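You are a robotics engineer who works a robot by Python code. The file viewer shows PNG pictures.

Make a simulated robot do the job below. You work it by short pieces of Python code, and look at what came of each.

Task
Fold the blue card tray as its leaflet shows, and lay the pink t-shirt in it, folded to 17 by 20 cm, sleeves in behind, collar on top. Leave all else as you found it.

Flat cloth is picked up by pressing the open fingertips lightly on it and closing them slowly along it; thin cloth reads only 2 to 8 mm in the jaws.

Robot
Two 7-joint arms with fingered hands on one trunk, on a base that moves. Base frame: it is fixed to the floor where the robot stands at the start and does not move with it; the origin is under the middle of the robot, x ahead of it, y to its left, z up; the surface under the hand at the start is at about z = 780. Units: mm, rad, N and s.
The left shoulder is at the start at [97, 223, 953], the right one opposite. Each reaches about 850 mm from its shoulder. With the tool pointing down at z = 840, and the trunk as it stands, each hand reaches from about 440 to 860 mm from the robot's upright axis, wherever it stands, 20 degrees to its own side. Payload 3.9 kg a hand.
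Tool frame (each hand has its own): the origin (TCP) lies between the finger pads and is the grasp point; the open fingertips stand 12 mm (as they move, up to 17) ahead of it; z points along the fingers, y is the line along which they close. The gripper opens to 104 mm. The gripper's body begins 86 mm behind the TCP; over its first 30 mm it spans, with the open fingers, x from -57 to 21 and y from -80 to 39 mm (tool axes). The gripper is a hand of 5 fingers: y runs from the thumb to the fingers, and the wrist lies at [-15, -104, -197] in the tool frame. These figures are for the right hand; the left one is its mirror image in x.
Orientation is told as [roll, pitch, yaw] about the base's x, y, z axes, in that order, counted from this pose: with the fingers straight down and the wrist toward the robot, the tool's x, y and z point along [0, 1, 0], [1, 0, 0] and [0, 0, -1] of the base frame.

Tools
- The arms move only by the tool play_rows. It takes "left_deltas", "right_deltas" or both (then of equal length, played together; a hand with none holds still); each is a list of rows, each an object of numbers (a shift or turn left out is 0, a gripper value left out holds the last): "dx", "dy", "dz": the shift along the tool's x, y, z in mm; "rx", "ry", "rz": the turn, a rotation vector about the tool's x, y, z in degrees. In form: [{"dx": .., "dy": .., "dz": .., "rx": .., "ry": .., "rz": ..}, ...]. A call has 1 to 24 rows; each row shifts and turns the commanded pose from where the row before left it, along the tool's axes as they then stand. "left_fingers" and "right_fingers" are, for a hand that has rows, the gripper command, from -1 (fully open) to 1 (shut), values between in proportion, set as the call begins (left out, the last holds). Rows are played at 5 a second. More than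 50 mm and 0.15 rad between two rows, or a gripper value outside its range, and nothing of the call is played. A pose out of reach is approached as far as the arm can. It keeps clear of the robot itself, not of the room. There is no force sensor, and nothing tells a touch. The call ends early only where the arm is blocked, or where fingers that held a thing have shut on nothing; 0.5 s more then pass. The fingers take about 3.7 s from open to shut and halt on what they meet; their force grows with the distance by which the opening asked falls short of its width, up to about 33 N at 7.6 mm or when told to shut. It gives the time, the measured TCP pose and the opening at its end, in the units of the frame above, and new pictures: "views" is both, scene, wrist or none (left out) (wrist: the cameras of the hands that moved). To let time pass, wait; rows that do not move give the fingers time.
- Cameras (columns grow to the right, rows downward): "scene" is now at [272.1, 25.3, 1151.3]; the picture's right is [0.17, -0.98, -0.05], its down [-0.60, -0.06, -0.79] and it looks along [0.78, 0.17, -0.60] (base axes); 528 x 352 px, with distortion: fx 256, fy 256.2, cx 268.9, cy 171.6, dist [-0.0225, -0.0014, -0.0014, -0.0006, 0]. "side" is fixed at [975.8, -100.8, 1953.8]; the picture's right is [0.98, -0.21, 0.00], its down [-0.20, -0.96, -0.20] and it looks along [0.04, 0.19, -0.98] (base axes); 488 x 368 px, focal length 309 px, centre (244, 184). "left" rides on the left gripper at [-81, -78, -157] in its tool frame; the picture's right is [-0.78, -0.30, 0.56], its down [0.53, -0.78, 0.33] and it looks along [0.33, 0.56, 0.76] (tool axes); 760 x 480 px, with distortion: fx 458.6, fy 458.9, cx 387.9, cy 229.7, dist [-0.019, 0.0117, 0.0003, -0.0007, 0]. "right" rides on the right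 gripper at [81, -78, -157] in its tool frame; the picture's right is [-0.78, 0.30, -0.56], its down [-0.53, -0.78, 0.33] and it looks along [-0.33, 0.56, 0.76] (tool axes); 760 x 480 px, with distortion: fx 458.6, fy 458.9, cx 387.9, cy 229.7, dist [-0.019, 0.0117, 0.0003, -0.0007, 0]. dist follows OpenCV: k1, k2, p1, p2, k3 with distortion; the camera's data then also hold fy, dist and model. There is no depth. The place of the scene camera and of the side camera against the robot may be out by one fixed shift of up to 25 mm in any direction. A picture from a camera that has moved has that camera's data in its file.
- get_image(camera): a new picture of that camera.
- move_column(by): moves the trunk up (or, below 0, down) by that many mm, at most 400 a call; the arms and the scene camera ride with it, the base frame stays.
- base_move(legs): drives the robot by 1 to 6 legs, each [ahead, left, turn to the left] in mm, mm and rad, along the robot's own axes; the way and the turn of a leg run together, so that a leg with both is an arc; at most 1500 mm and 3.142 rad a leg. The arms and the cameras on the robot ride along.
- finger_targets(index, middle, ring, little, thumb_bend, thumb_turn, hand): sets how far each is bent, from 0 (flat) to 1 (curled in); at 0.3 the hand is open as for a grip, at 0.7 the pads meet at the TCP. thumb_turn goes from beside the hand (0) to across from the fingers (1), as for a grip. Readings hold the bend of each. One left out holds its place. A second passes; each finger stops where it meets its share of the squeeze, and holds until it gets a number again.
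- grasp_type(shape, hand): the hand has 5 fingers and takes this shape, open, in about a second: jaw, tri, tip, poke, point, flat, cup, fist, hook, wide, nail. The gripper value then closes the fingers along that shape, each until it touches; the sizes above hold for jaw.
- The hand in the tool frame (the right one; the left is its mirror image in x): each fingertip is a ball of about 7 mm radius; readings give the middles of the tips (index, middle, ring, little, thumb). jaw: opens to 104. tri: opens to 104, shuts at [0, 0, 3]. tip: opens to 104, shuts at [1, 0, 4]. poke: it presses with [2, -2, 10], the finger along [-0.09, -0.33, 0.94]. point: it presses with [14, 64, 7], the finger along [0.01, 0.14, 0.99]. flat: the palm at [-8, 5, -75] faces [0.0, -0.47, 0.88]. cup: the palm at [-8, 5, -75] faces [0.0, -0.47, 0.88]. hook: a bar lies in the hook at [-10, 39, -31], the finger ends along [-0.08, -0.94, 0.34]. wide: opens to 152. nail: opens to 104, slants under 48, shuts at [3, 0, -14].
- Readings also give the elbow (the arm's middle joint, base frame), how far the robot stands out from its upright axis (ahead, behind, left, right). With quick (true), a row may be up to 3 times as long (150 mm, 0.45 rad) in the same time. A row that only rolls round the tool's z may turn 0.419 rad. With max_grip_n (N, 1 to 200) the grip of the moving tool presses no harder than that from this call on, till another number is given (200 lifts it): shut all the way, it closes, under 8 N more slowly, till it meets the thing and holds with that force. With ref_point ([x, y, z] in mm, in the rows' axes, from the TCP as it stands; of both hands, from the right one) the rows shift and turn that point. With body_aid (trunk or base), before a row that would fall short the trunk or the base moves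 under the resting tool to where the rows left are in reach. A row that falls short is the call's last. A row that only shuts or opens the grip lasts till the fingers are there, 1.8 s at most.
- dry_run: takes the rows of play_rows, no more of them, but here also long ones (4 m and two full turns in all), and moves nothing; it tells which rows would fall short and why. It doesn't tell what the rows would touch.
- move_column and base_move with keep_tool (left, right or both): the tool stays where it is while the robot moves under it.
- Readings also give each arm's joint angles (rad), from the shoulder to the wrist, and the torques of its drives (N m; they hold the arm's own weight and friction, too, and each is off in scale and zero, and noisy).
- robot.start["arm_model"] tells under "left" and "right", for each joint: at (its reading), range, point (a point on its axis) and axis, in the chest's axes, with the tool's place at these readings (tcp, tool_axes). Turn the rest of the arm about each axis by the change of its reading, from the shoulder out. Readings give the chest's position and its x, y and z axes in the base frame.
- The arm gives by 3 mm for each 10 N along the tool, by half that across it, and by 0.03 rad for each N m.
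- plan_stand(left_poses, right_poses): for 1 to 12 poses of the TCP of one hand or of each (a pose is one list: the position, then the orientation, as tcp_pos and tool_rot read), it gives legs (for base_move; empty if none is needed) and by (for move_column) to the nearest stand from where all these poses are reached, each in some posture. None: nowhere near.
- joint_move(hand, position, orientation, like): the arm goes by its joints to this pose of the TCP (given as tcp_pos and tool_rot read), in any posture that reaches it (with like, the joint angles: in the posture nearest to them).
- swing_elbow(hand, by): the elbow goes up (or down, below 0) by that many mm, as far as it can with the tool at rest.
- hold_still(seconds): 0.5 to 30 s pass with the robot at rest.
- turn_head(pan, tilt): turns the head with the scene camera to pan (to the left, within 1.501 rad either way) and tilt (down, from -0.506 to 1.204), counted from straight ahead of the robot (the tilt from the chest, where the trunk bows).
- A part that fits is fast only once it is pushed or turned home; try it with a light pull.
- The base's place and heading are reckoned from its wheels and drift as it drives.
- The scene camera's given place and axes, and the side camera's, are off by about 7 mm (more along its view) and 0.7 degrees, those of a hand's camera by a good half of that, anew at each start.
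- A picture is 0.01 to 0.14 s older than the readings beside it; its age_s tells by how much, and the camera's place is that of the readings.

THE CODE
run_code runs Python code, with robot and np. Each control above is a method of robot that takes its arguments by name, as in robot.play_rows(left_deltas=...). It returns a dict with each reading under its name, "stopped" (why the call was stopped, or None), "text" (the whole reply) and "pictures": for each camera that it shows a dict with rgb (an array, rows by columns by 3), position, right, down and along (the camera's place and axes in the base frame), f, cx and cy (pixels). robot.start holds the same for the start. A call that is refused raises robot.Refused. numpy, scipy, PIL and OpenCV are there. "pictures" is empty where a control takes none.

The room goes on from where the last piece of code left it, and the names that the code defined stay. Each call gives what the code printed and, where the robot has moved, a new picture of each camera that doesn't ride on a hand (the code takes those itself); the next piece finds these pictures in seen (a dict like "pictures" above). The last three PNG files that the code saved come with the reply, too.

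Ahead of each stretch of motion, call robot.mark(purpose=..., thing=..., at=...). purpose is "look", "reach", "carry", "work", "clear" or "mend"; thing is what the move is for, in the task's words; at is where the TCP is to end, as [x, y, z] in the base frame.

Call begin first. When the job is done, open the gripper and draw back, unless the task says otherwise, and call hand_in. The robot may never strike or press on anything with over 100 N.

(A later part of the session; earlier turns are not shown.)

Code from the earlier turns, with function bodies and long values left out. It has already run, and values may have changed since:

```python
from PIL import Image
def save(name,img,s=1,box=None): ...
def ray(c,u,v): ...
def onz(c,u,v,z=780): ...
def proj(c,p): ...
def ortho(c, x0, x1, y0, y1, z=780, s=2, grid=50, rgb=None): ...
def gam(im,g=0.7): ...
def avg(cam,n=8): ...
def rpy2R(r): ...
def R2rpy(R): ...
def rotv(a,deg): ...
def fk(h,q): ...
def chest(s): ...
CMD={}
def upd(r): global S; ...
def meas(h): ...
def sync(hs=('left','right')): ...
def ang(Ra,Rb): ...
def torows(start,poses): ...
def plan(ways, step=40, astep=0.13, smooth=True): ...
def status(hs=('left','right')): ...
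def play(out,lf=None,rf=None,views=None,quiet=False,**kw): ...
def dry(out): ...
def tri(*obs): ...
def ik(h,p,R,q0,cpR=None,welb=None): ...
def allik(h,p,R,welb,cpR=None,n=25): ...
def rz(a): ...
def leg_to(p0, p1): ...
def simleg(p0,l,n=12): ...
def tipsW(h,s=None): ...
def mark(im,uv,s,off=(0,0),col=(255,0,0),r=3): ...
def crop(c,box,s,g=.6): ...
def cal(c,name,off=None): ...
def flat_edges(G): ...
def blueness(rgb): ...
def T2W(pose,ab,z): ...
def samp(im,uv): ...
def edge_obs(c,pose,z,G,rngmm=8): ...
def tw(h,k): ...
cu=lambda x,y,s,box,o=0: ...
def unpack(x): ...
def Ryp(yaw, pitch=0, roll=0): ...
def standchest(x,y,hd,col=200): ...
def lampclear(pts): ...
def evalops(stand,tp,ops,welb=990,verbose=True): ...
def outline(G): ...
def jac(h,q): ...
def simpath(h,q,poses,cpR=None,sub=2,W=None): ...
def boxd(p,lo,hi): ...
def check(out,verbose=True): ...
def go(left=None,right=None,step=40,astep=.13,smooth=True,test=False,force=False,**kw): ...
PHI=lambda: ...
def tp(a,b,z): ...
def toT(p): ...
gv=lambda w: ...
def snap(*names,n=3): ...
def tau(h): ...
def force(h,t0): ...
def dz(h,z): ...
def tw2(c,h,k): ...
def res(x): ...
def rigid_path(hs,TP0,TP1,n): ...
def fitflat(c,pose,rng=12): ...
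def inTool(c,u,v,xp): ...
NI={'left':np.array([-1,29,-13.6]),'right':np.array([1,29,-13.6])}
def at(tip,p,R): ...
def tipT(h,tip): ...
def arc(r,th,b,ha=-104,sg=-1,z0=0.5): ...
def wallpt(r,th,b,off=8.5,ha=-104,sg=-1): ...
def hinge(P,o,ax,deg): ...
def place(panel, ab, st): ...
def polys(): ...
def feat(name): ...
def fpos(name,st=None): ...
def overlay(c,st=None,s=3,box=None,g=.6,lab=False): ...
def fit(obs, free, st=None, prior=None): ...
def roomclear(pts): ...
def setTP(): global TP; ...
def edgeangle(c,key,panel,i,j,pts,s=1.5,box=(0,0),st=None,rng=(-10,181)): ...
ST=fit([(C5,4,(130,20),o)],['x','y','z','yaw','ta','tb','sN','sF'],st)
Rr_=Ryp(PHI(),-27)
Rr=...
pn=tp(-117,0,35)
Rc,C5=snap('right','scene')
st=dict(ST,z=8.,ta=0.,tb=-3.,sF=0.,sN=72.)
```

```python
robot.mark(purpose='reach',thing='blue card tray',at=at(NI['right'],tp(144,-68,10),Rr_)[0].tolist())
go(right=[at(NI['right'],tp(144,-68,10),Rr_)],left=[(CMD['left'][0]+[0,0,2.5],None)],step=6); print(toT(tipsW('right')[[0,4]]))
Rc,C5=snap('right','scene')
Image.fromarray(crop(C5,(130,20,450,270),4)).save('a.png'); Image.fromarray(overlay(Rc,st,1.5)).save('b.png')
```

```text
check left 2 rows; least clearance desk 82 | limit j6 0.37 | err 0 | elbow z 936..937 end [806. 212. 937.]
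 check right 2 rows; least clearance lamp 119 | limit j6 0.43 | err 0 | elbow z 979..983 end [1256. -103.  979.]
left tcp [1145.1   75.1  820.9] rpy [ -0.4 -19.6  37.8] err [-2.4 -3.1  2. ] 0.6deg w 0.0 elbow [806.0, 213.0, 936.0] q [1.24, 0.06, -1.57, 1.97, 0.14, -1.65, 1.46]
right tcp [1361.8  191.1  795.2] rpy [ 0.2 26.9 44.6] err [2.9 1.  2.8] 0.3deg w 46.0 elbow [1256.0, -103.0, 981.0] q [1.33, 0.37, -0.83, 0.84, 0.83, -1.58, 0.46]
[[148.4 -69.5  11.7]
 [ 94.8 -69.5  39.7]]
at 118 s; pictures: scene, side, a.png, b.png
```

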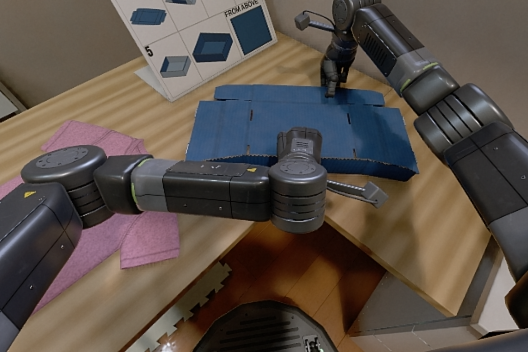

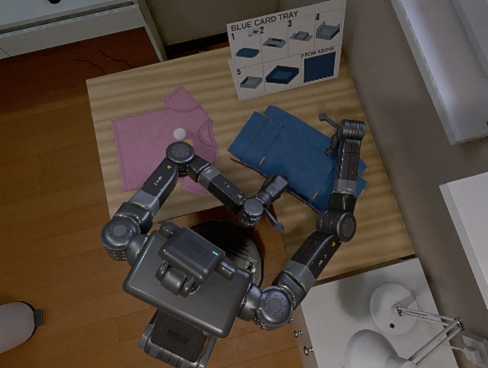

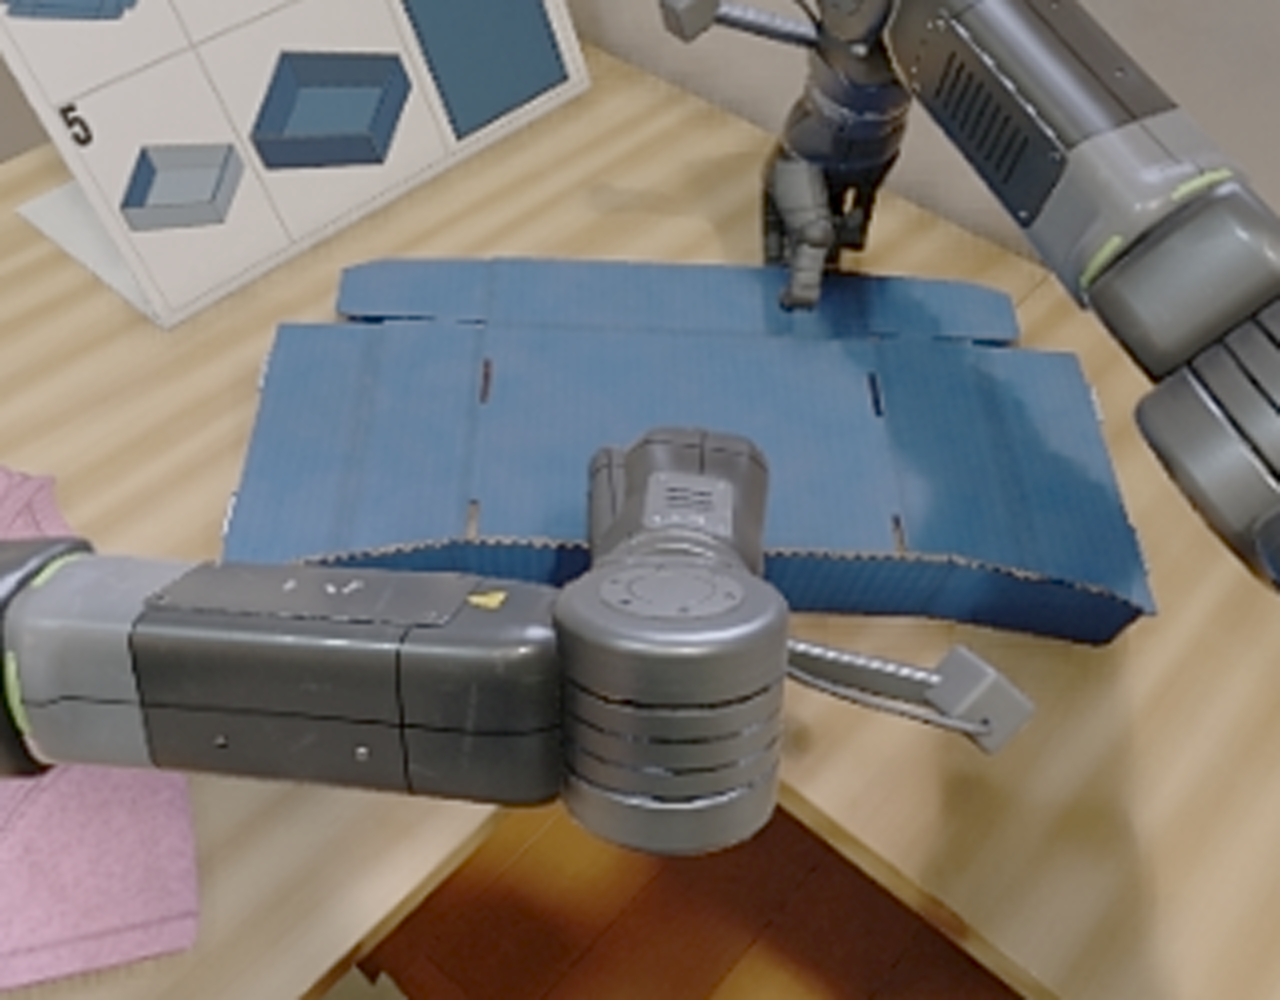

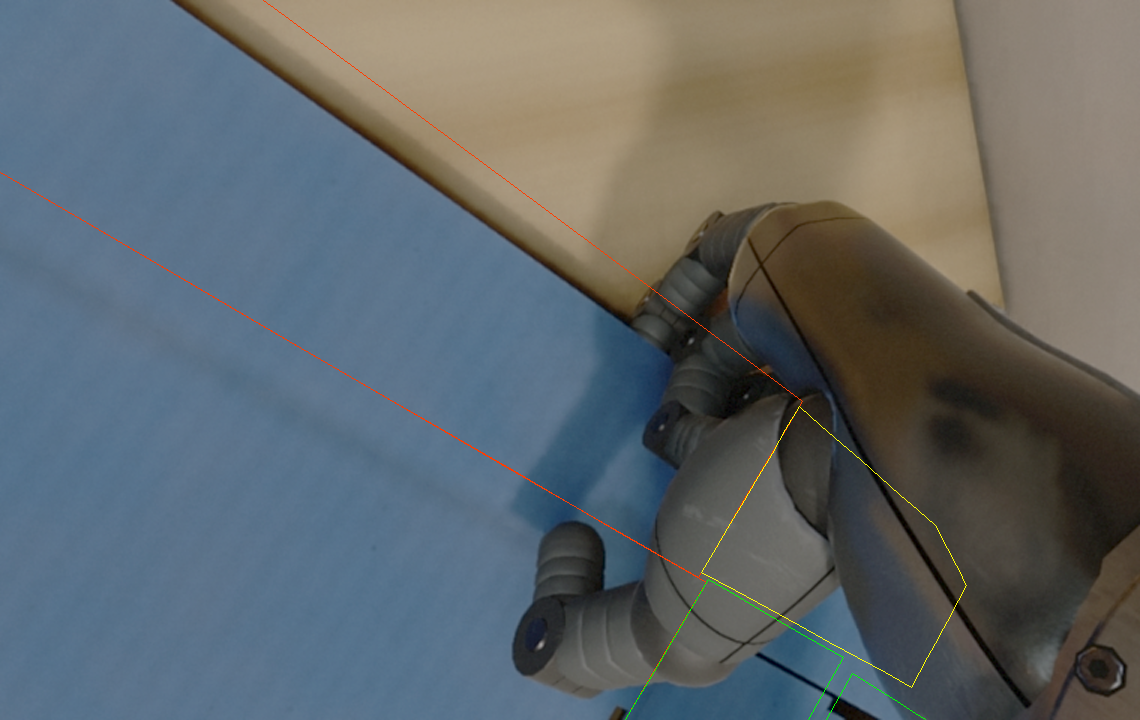

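```python
robot.mark(purpose='work',thing='blue card tray',at=at(NI['right'],tp(141,-68,45),Rr_)[0].tolist())
go(right=[at(NI['right'],tp(144,-68,26),Rr_),at(NI['right'],tp(141,-68,45),Rr_)],step=8); print(toT(tipsW('right')[[0,4]])); status(['left'])
Rc,C5,Lc=snap('right','scene','left'); st=dict(st,z=22.,tb=-11.,x=st['x']-7,y=st['y']-7)
Image.fromarray(overlay(C5,st,4,(130,20,450,270))).save('a.png'); Image.fromarray(np.vstack([overlay(Rc,st,1.5),overlay(Lc,st,1.5)])).save('b.png')
```

```text
check right 5 rows; least clearance lamp 118 | limit j6 0.35 | err 0 | elbow z 981..991 end [1263. -104.  991.]
right tcp [1359.2  188.9  830.4] rpy [ 0.2 26.8 44.6] err [2.4 0.9 3. ] 0.3deg w 43.5 elbow [1261.0, -104.0, 993.0] q [1.37, 0.38, -0.82, 0.89, 0.84, -1.66, 0.48]
[[142.8 -69.1  48.6]
 [ 91.4 -69.2  74.9]]
left tcp [1144.7   74.7  821.1] rpy [ -0.5 -19.5  37.9] err [-2.8 -3.5  2.2] 0.8deg w 0.0 elbow [806.0, 213.0, 936.0] q [1.24, 0.06, -1.57, 1.97, 0.14, -1.65, 1.46]
at 119 s; pictures: scene, side, a.png, b.png
```

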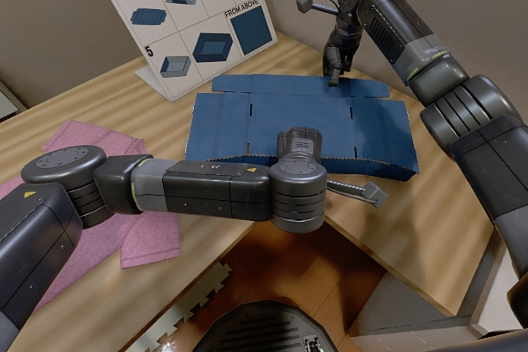

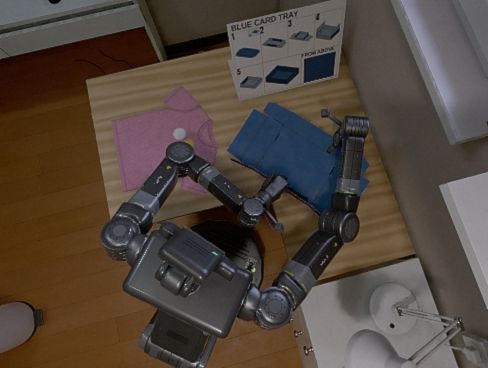

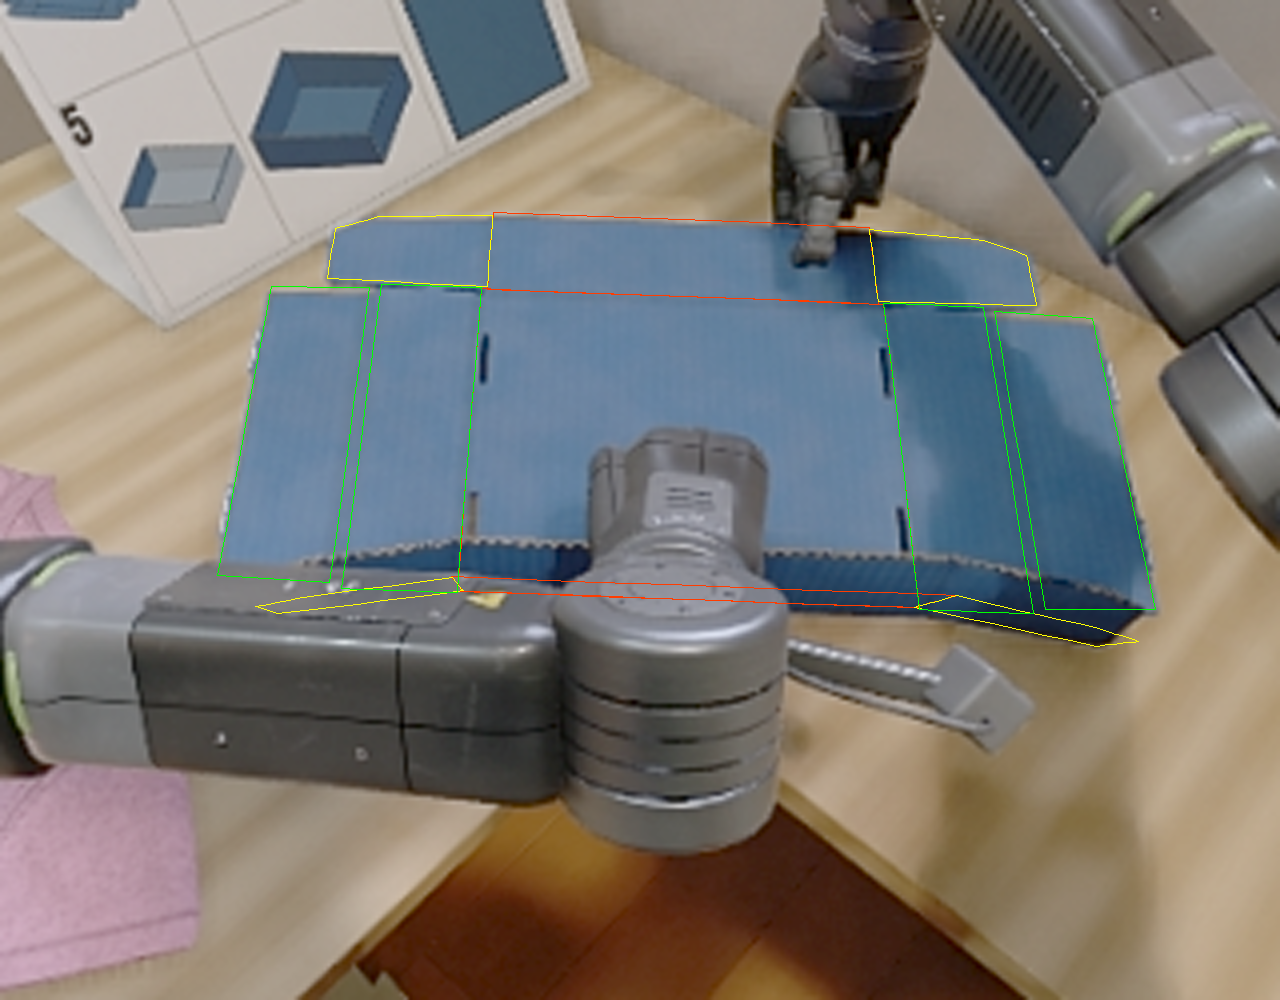

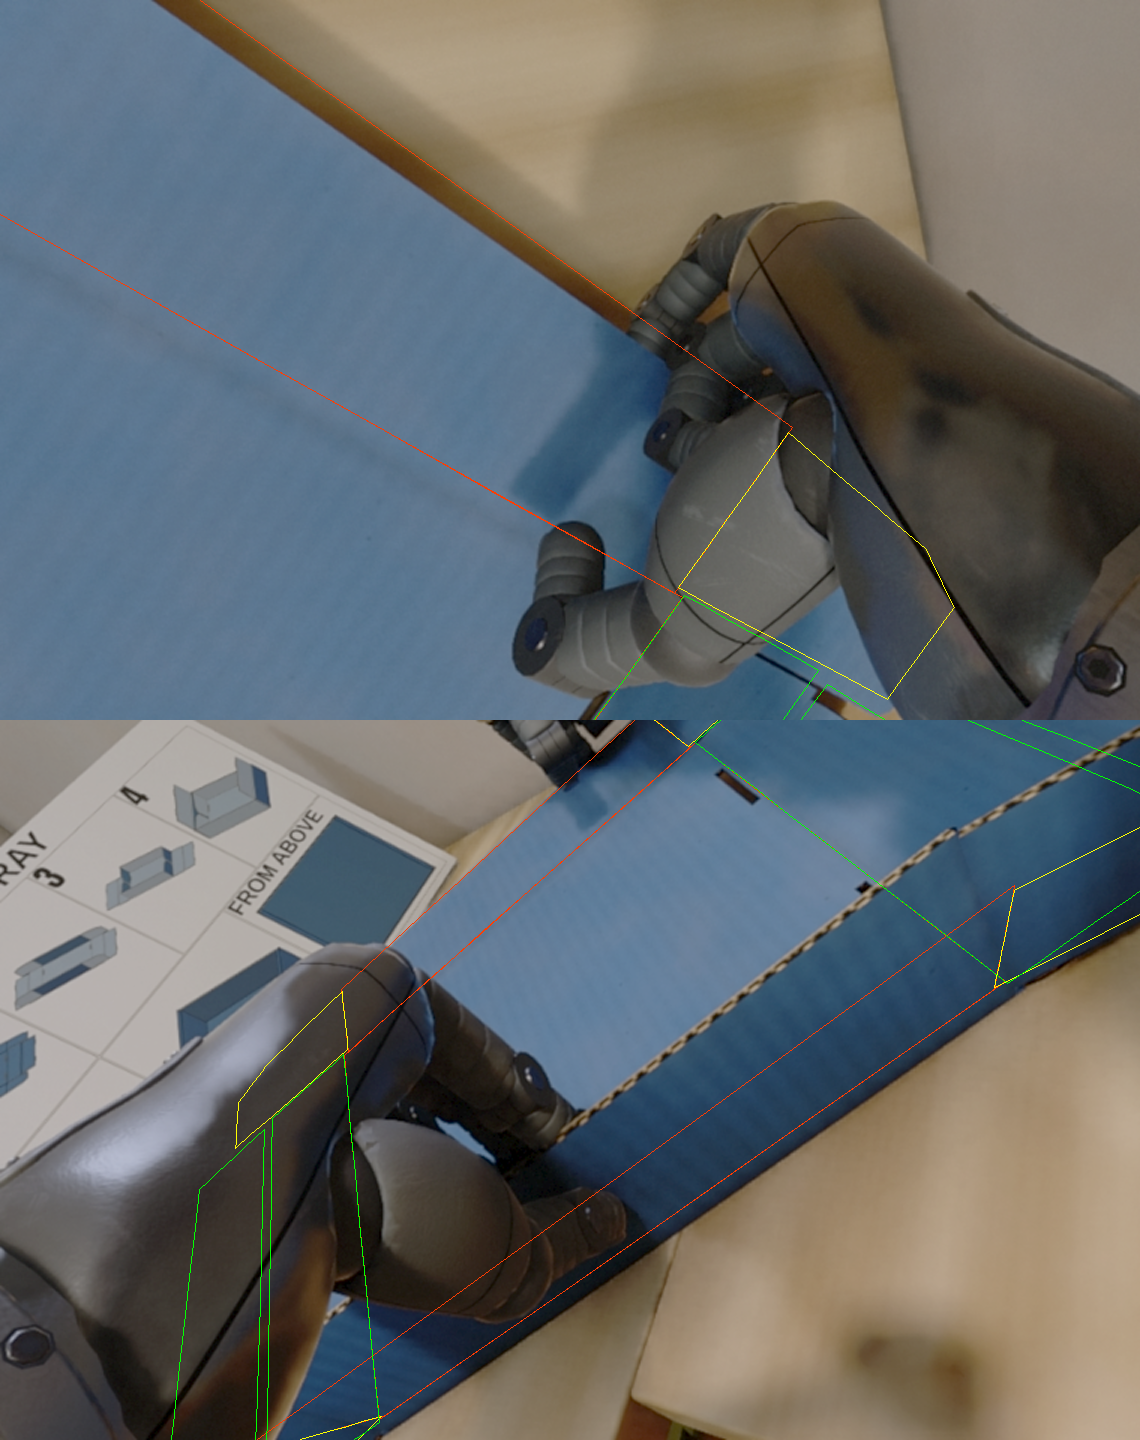

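```python
robot.mark(purpose='reach',thing='blue card tray',at=tp(-30,40,-12).tolist())
go(right=[at(NI['right'],tp(150,-68,13),Rr_)],left=[(CMD['left'][0]+[0,0,1],None)],step=9)
go(left=[(None,None)],lf=gv(60),max_grip_n=200)
Rh=Ryp(PHI()-38)
go(left=[(CMD['left'][0]+[3,3,45],Ryp(34,12)),(tp(-55,35,85),Ryp(PHI()-30,3)),(tp(-30,40,55),Rh)],step=[22,30,25],lf=-1)
upd(robot.grasp_type(shape='wide',hand='left'))
Rc,C5,Lc=snap('right','scene','left'); st=dict(st,z=8.,tb=-4.,sN=72.,x=ST['x']-6,y=ST['y']-6)
Image.fromarray(overlay(C5,st,4,(130,20,450,270))).save('a.png'); Image.fromarray(np.vstack([overlay(Rc,st,1.5),overlay(Lc,st,1.5)])).save('b.png')
```

```text
check left 4 rows; least clearance desk 83 | limit j6 0.37 | err 0 | elbow z 937..937 end [807. 213. 937.]
 check right 4 rows; least clearance lamp 118 | limit j6 0.37 | err 0 | elbow z 984..989 end [1254.  -96.  984.]
left tcp [1145.9   75.7  820.9] rpy [ -0.4 -19.7  37.9] err [-1.6 -2.5  1. ] 0.5deg w 0.0 elbow [806.0, 213.0, 936.0] q [1.24, 0.06, -1.57, 1.97, 0.14, -1.65, 1.46]
right tcp [1364.1  194.2  797.4] rpy [ 0.1 27.1 44.7] err [ 0.9 -0.1  2. ] 0.1deg w 43.2 elbow [1253.0, -97.0, 985.0] q [1.35, 0.35, -0.83, 0.8, 0.82, -1.58, 0.44]
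 check left 1 rows; least clearance desk 83 | limit j6 0.37 | err 0 | elbow z 937..937 end [807. 213. 937.]
left tcp [1147.3   77.8  819.9] rpy [ -0.4 -20.1  38.1] err [-0.2 -0.4  0. ] 0.4deg w 59.5 elbow [806.0, 213.0, 936.0] q [1.24, 0.06, -1.57, 1.96, 0.13, -1.65, 1.46]
 check left 8 rows; least clearance desk 95 | limit j6 0.35 | err 0 | elbow z 950..995 end [786. 249. 990.]
left tcp [1181.2  167.7  836.1] rpy [ 0.1 -0.1  6.7] err [-0.1 -0.1 -0.3] 0.2deg w 95.8 elbow [784.0, 250.0, 989.0] q [1.4, 0.18, -1.32, 1.54, 0.97, -1.16, 0.49]
at 126 s; pictures: scene, side, a.png, b.png
```

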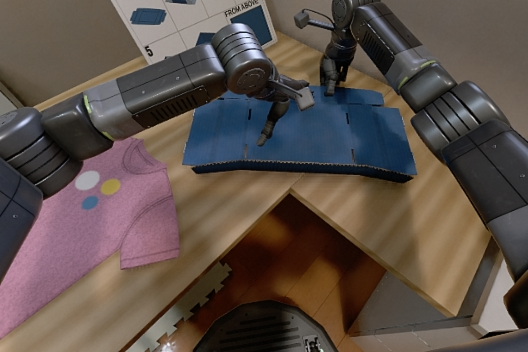

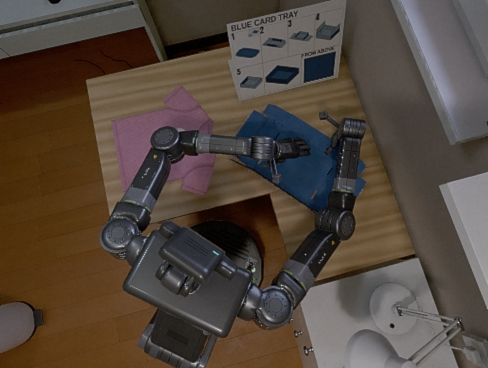

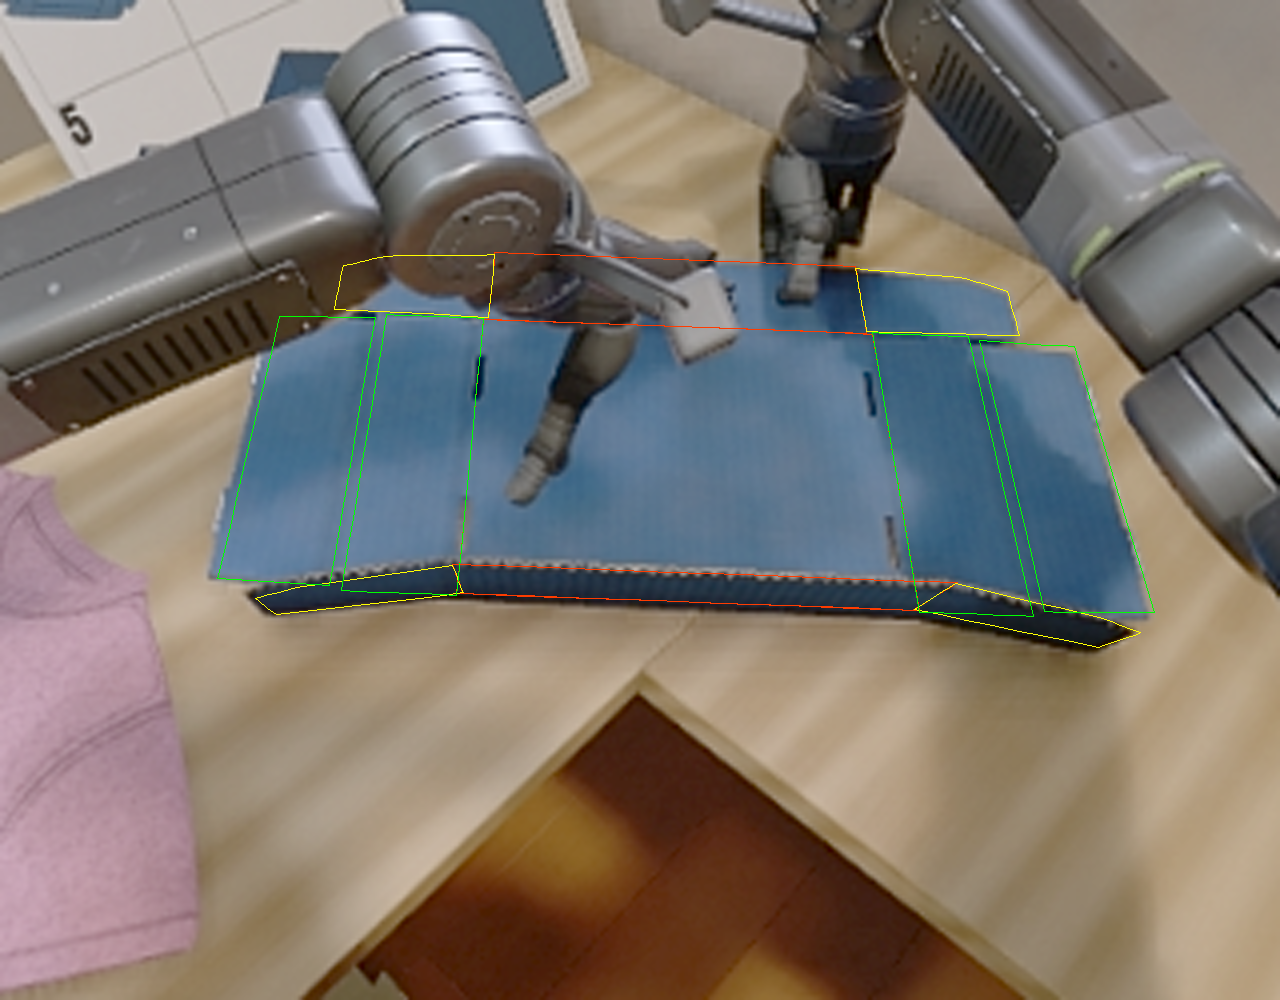

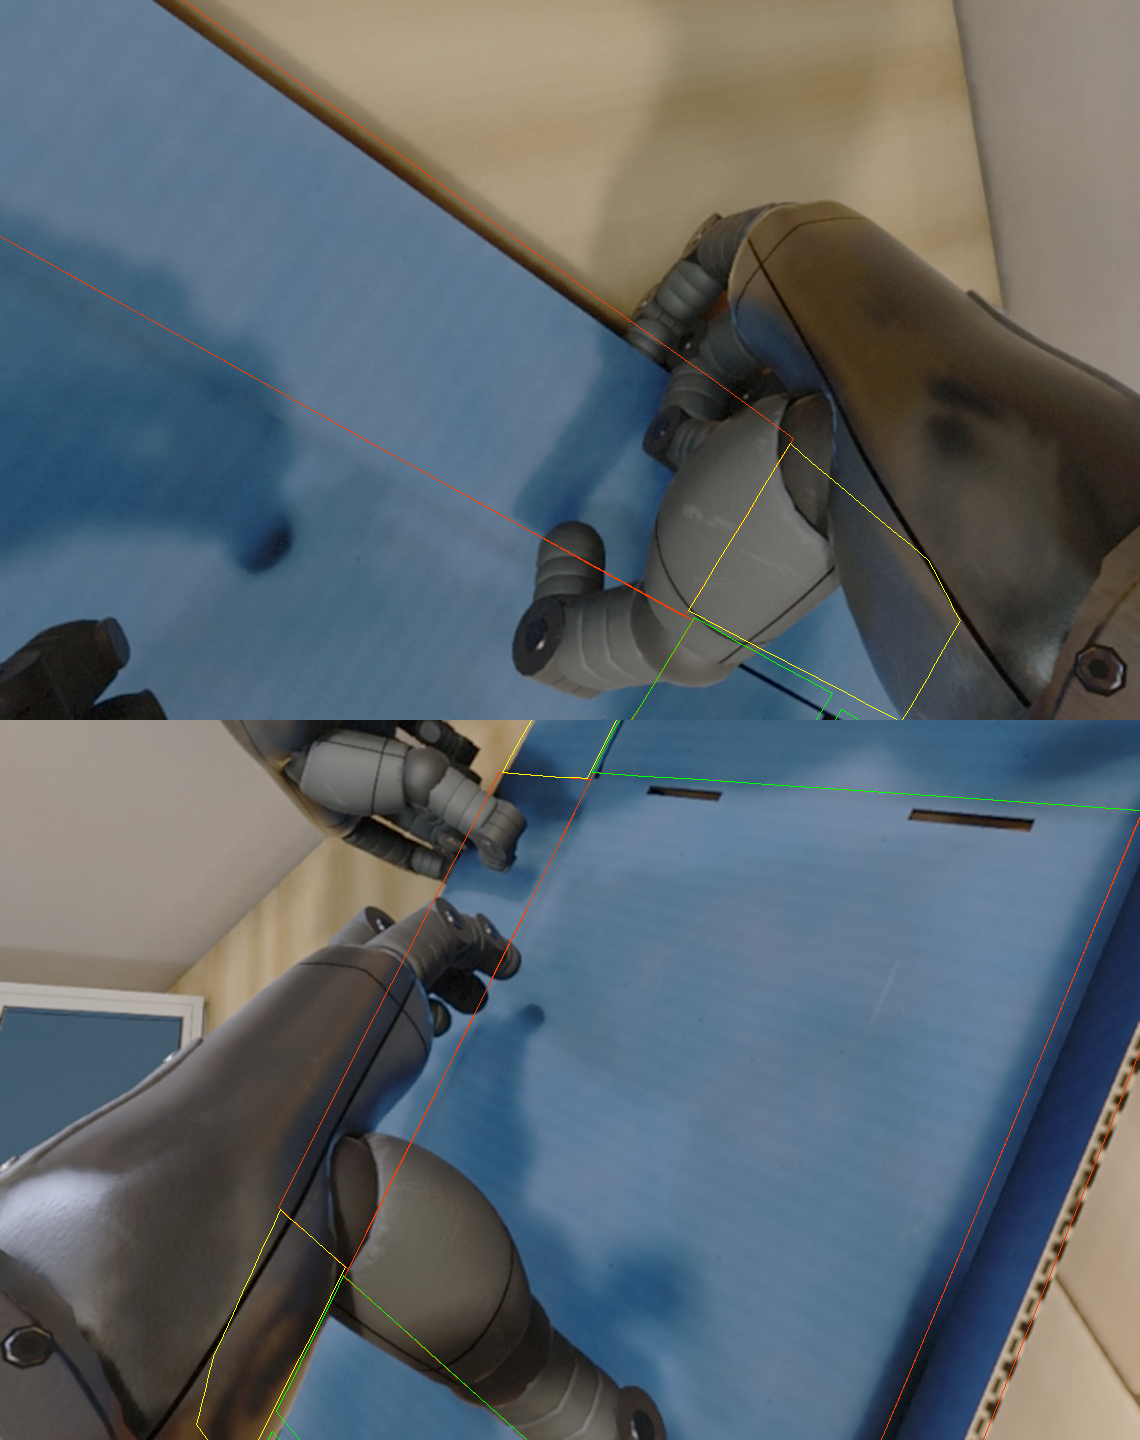

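```python
o={'iL2':(211,578),'slotFL':(478,377),'slotFR':(870,394),'slotNR':(893,542),'iR1':(1069,352),'iR2':(1147,616),'eFR3':(1004,292),'eFR4':(1014,333),'eNL3':(246,594),'eNR3':(1133,632)}
ST=fit([(C5,4,(130,20),o),(Lc,1.5,(0,0),{'slotFR':(685,73),'slotNR':(971,100)})],['x','y','z','yaw','ta','tb','sN','sF'],st); setTP()
print(toT([fpos(n) for n in('sN0','sF0','sF3','sF1','sF2')]),toT(tipsW('right')[[0,4]]),toT(tipsW('left')))
i0=toT(tipsW('right')[0])[0]; bI=i0[1]
Rh=Ryp(PHI()-38)
robot.mark(purpose='work',thing='blue card tray',at=tp(-20,40,-14).tolist())
Lw=[(tp(-20,40,12),Rh),(tp(-20,40,-5),Rh),(tp(-20,40,-14),Rh)]
Rw=[(None,None),at(NI['right'],tp(i0[0]-3.5,bI,12),Rr_),at(NI['right'],tp(i0[0]-5,bI,13),Rr_)]
go(left=Lw,right=Rw,step=[22,7,5]); print(toT(tipsW('right')[[0,4]]))
Rc,C5,Lc=snap('right','scene','left'); st=dict(ST,z=1.5,tb=0.,ta=0.,sF=19.)
Image.fromarray(np.vstack([overlay(Rc,st,1.5),overlay(Lc,st,1.5)])).save('b.png')
```

```text
{'x': 1218.2, 'y': 152.3, 'z': 10.1, 'yaw': 44.8, 'ta': 0.8, 'tb': -4.7, 'sN': 79.1, 'sF': 2.9} rms px 0.67
[[-103.8  123.1    3.3]
 [ 103.5  123.1   20.2]
 [ 103.8 -123.1   16.9]
 [ 166.   123.    28.6]
 [ 166.2 -123.1   25.2]] [[165.1 -70.   13.8]
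 [112.6 -70.9  40.7]] [[ 46.2 -18.5  69.2]
 [ 55.1  -4.5  67.1]
 [ 64.2  10.1  69. ]
 [ 71.8  26.4  88.9]
 [-81.4  87.4  68.5]]
 check left 7 rows; least clearance desk 97 | limit j2 0.59 | err 0 | elbow z 954..975 end [776. 241. 954.]
 check right 7 rows; least clearance lamp 119 | limit j6 0.42 | err 0 | elbow z 979..983 end [1256. -100.  979.]
left tcp [1177.3  166.4  774.8] rpy [ 0.  -1.   6.9] err [ 1.4 -0.2  7.4] 1.0deg w 152.0 elbow [773.0, 244.0, 957.0] q [1.3, 0.2, -1.39, 1.52, 0.86, -1.05, 0.51]
right tcp [1358.8  191.6  794.5] rpy [ 0.3 27.4 44.7] err [-0.3 -0.4 -0.9] 0.5deg w 46.0 elbow [1254.0, -101.0, 980.0] q [1.33, 0.36, -0.82, 0.84, 0.82, -1.59, 0.46]
[[162.  -69.7   9.4]
 [107.8 -70.2  39.2]]
at 128 s; pictures: scene, side, b.png
```

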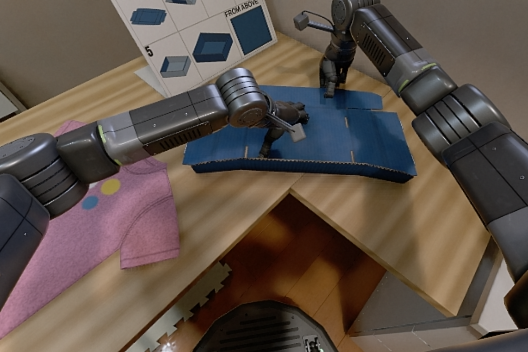

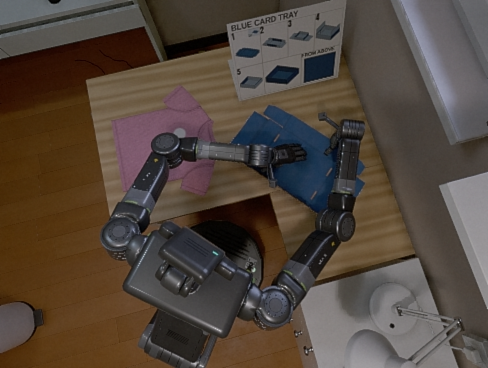

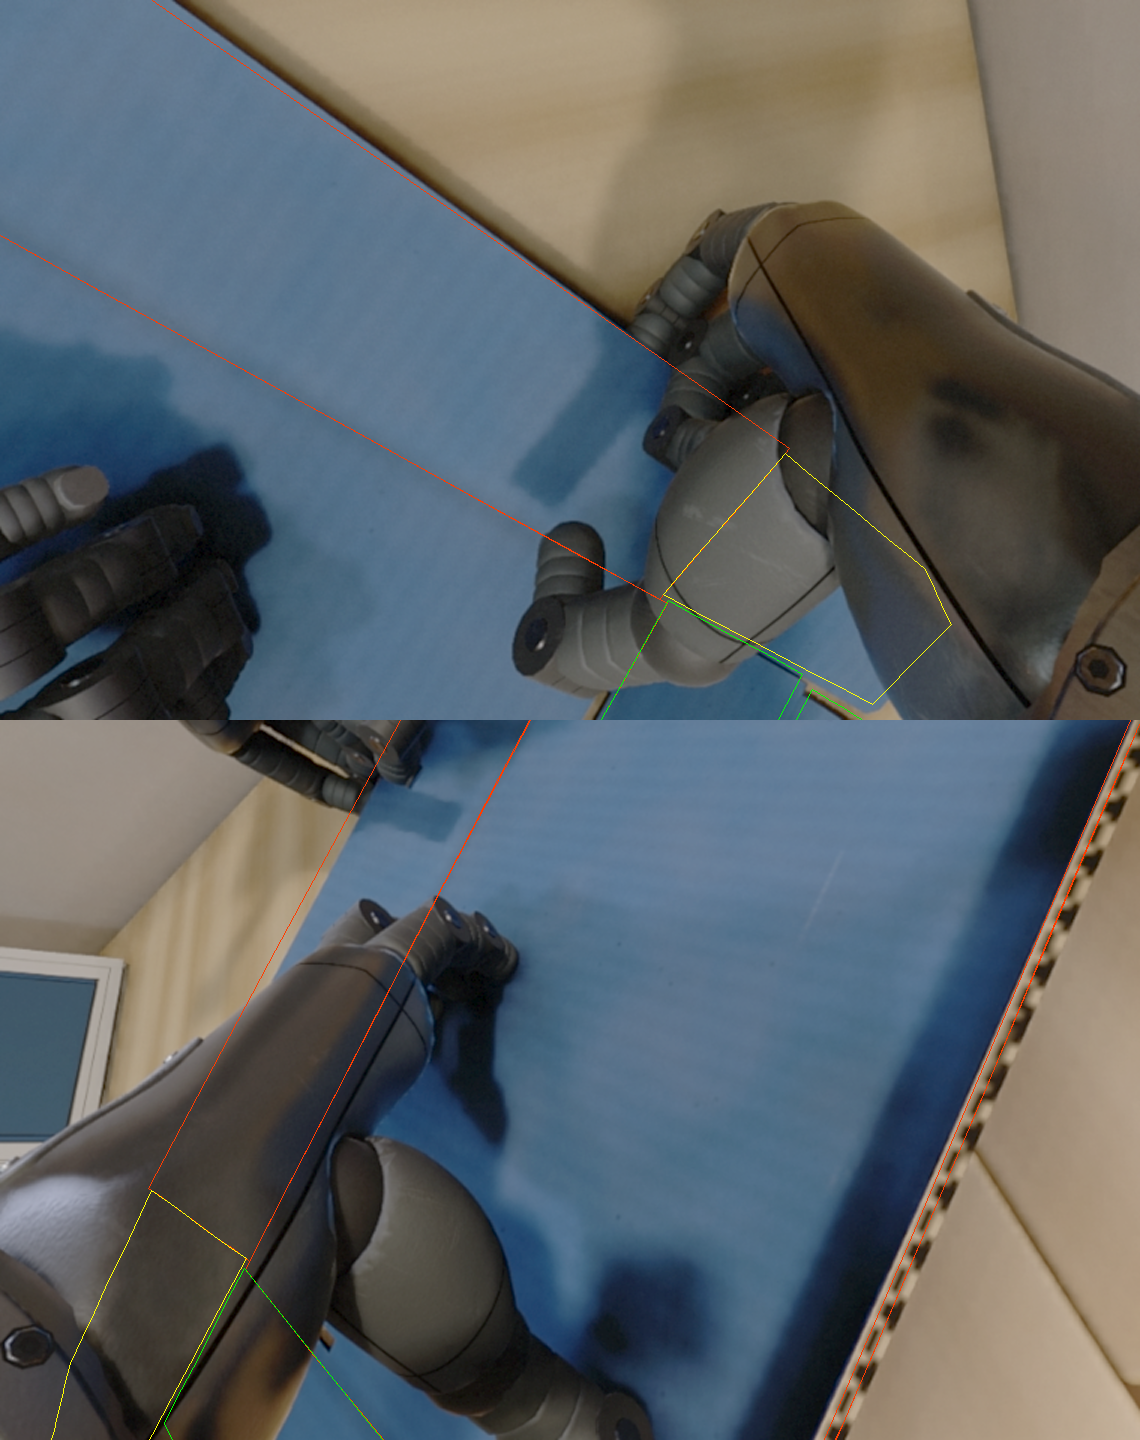

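```python
Rh=Ryp(PHI()-50)
robot.mark(purpose='work',thing='blue card tray',at=tp(-31,38,-14).tolist())
go(left=[(tp(-20,40,14),None),(tp(-31,38,16),Rh),(tp(-31,38,-5),Rh),(tp(-31,38,-14),Rh)],step=[15,15,11,5],astep=.11)
def farpt(r,th,b): return wallpt(r,th,b,ha=104,sg=1)
way=[at(NI['right'],farpt(r,th,-68),Ryp(PHI(),pt_)) for r,th,pt_ in((57.5,22,-27),(57,32,-26),(56,43,-24),(55,54,-22))]
robot.mark(purpose='work',thing='blue card tray',at=way[-1][0].tolist())
go(right=way,step=12); print(toT(tipsW('right')[[0,4]])); status(['left'])
Rc,C5,Lc=snap('right','scene','left'); st.update(sF=52.)
Image.fromarray(overlay(C5,st,4,(130,20,450,270))).save('a.png'); Image.fromarray(np.vstack([overlay(Rc,st,1.5),overlay(Lc,st,1.5)])).save('b.png')
```

```text
check left 8 rows; least clearance desk 101 | limit j2 0.60 | err 0 | elbow z 959..973 end [771. 245. 959.]
left tcp [1171.   157.4  775.2] rpy [ 0.2 -1.3 -5.1] err [ 1.5 -0.   7.8] 1.3deg w 152.0 elbow [767.0, 246.0, 957.0] q [1.3, 0.22, -1.37, 1.51, 1.02, -0.99, 0.23]
 check right 4 rows; least clearance desk 113 | limit j6 0.37 | err 0 | elbow z 967..981 end [1270. -130.  967.]
right tcp [1345.7  181.3  820.4] rpy [ 0.3 22.5 44.7] err [-0.1 -0.3  0.2] 0.6deg w 44.2 elbow [1268.0, -130.0, 968.0] q [1.27, 0.45, -0.8, 1.12, 0.81, -1.65, 0.58]
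[[143.7 -68.4  40.8]
 [ 89.1 -68.3  63.3]]
left tcp [1171.3  157.9  775.6] rpy [ 0.2 -1.2 -5. ] err [1.8 0.5 8.2] 1.2deg w 151.8 elbow [767.0, 247.0, 957.0] q [1.3, 0.22, -1.37, 1.51, 1.02, -0.99, 0.23]
at 131 s; pictures: scene, side, a.png, b.png
```

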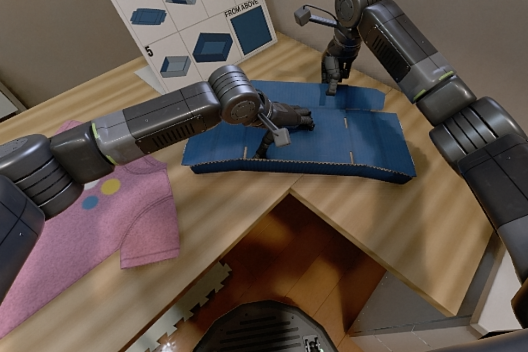

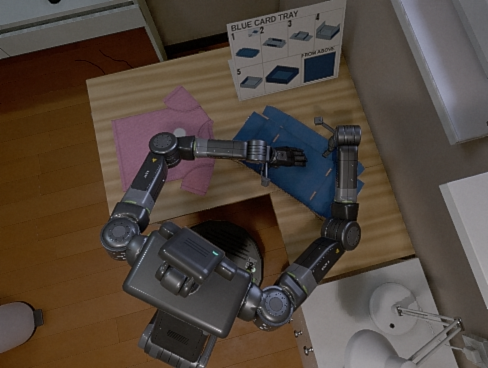

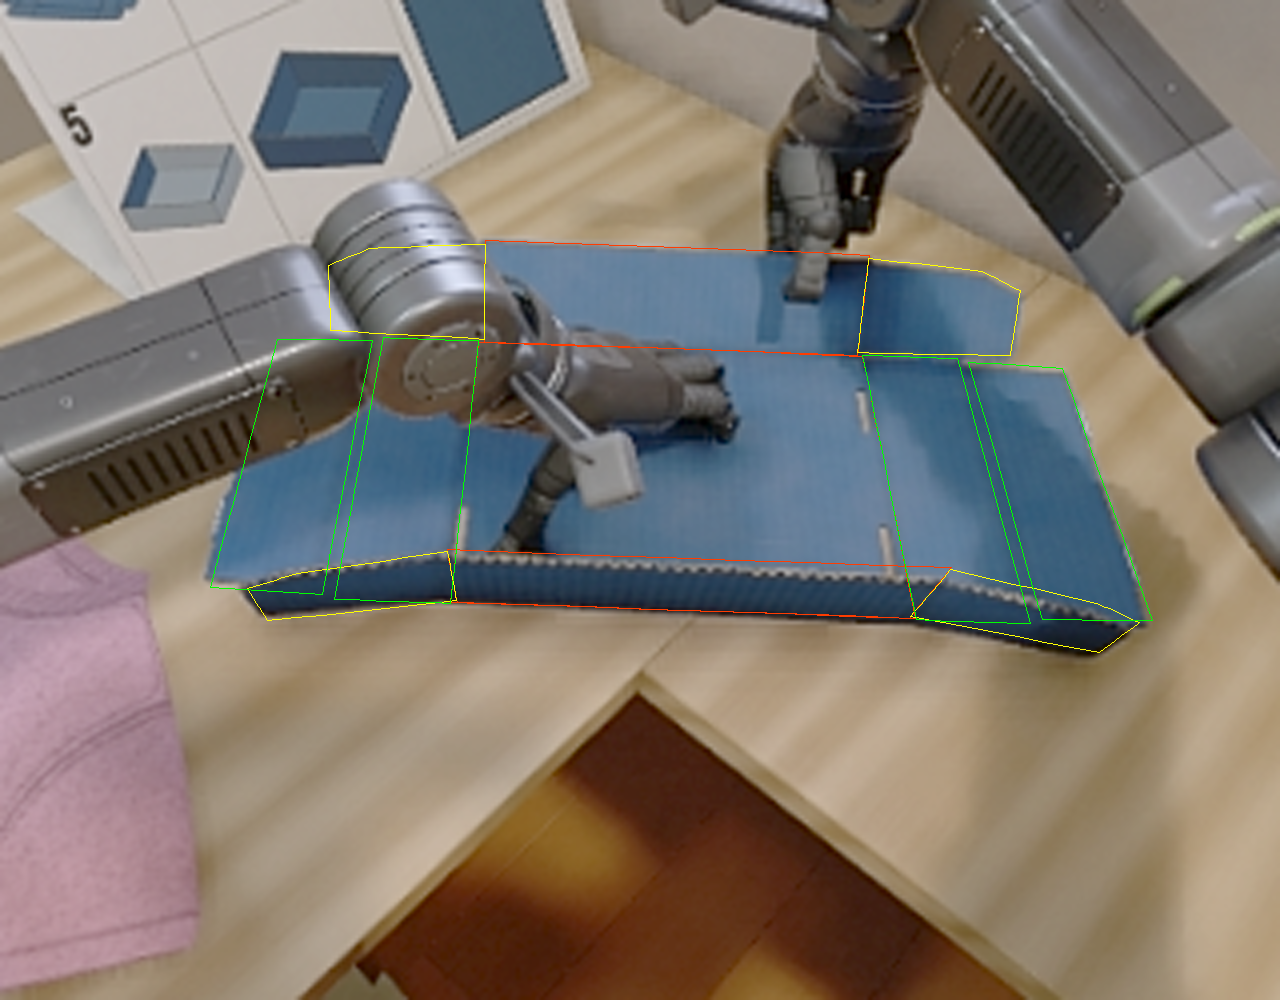

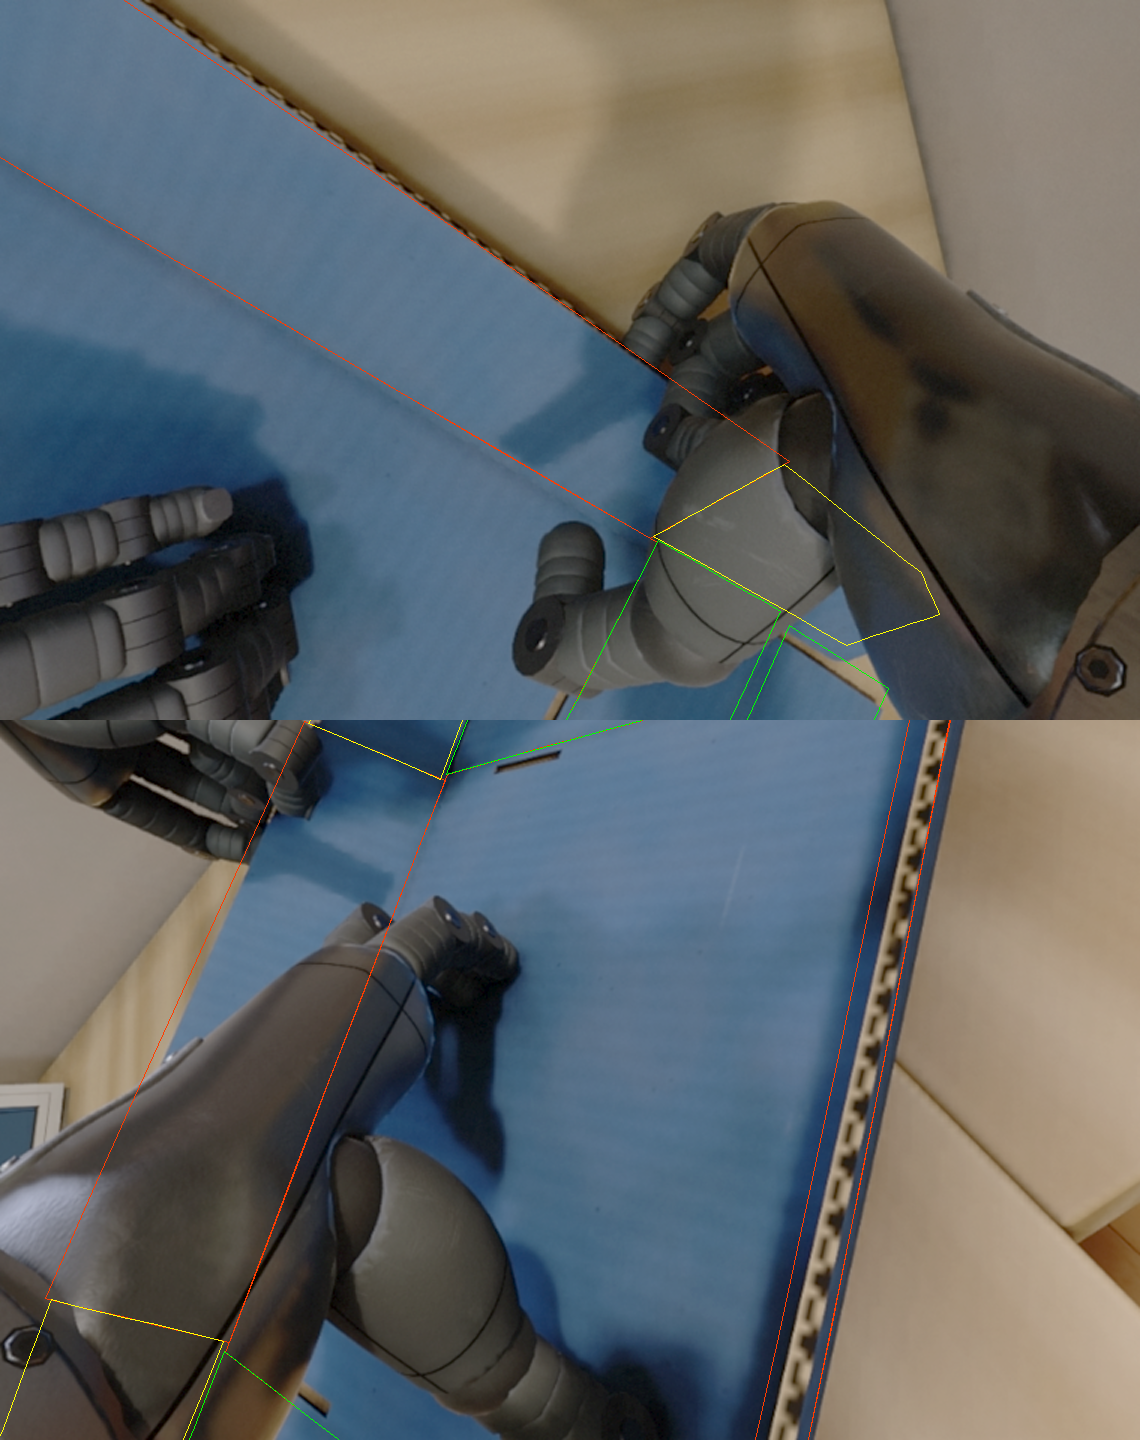

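```python
ST=dict(st); ST.update(sN=76.)
way=[at(NI['right'],farpt(54,th,-66),Ryp(PHI(),-22+(th-54)*.15)) for th in (64,75,86,97,108,118,127,135)]
robot.mark(purpose='work',thing='blue card tray',at=way[-1][0].tolist())
go(right=way,step=12); print(toT(tipsW('right')[[0,4]])); status(['left'])
Rc,C5,Lc=snap('right','scene','left'); st.update(sF=128.)
Image.fromarray(overlay(C5,st,4,(130,20,450,270))).save('a.png'); Image.fromarray(np.vstack([overlay(Rc,st,1.5),overlay(Lc,st,1.5)])).save('b.png')
```

```text
check right 8 rows; least clearance drawer 58 | limit j6 0.32 | err 0 | elbow z 926..962 end [1284. -209.  926.]
right tcp [1294.   134.7  822.9] rpy [ 0.4  9.6 44.7] err [-0.5  1.2  4.7] 0.5deg w 42.0 elbow [1284.0, -210.0, 932.0] q [1.06, 0.65, -0.79, 1.72, 0.71, -1.65, 0.87]
[[ 71.3 -65.6  51.2]
 [ 14.7 -65.   60.3]]
left tcp [1170.8  156.4  774.9] rpy [ 0.2 -1.1 -5.5] err [ 1.3 -1.   7.5] 1.1deg w 152.0 elbow [768.0, 246.0, 957.0] q [1.29, 0.21, -1.37, 1.5, 1.03, -0.99, 0.22]
at 134 s; pictures: scene, side, a.png, b.png
```

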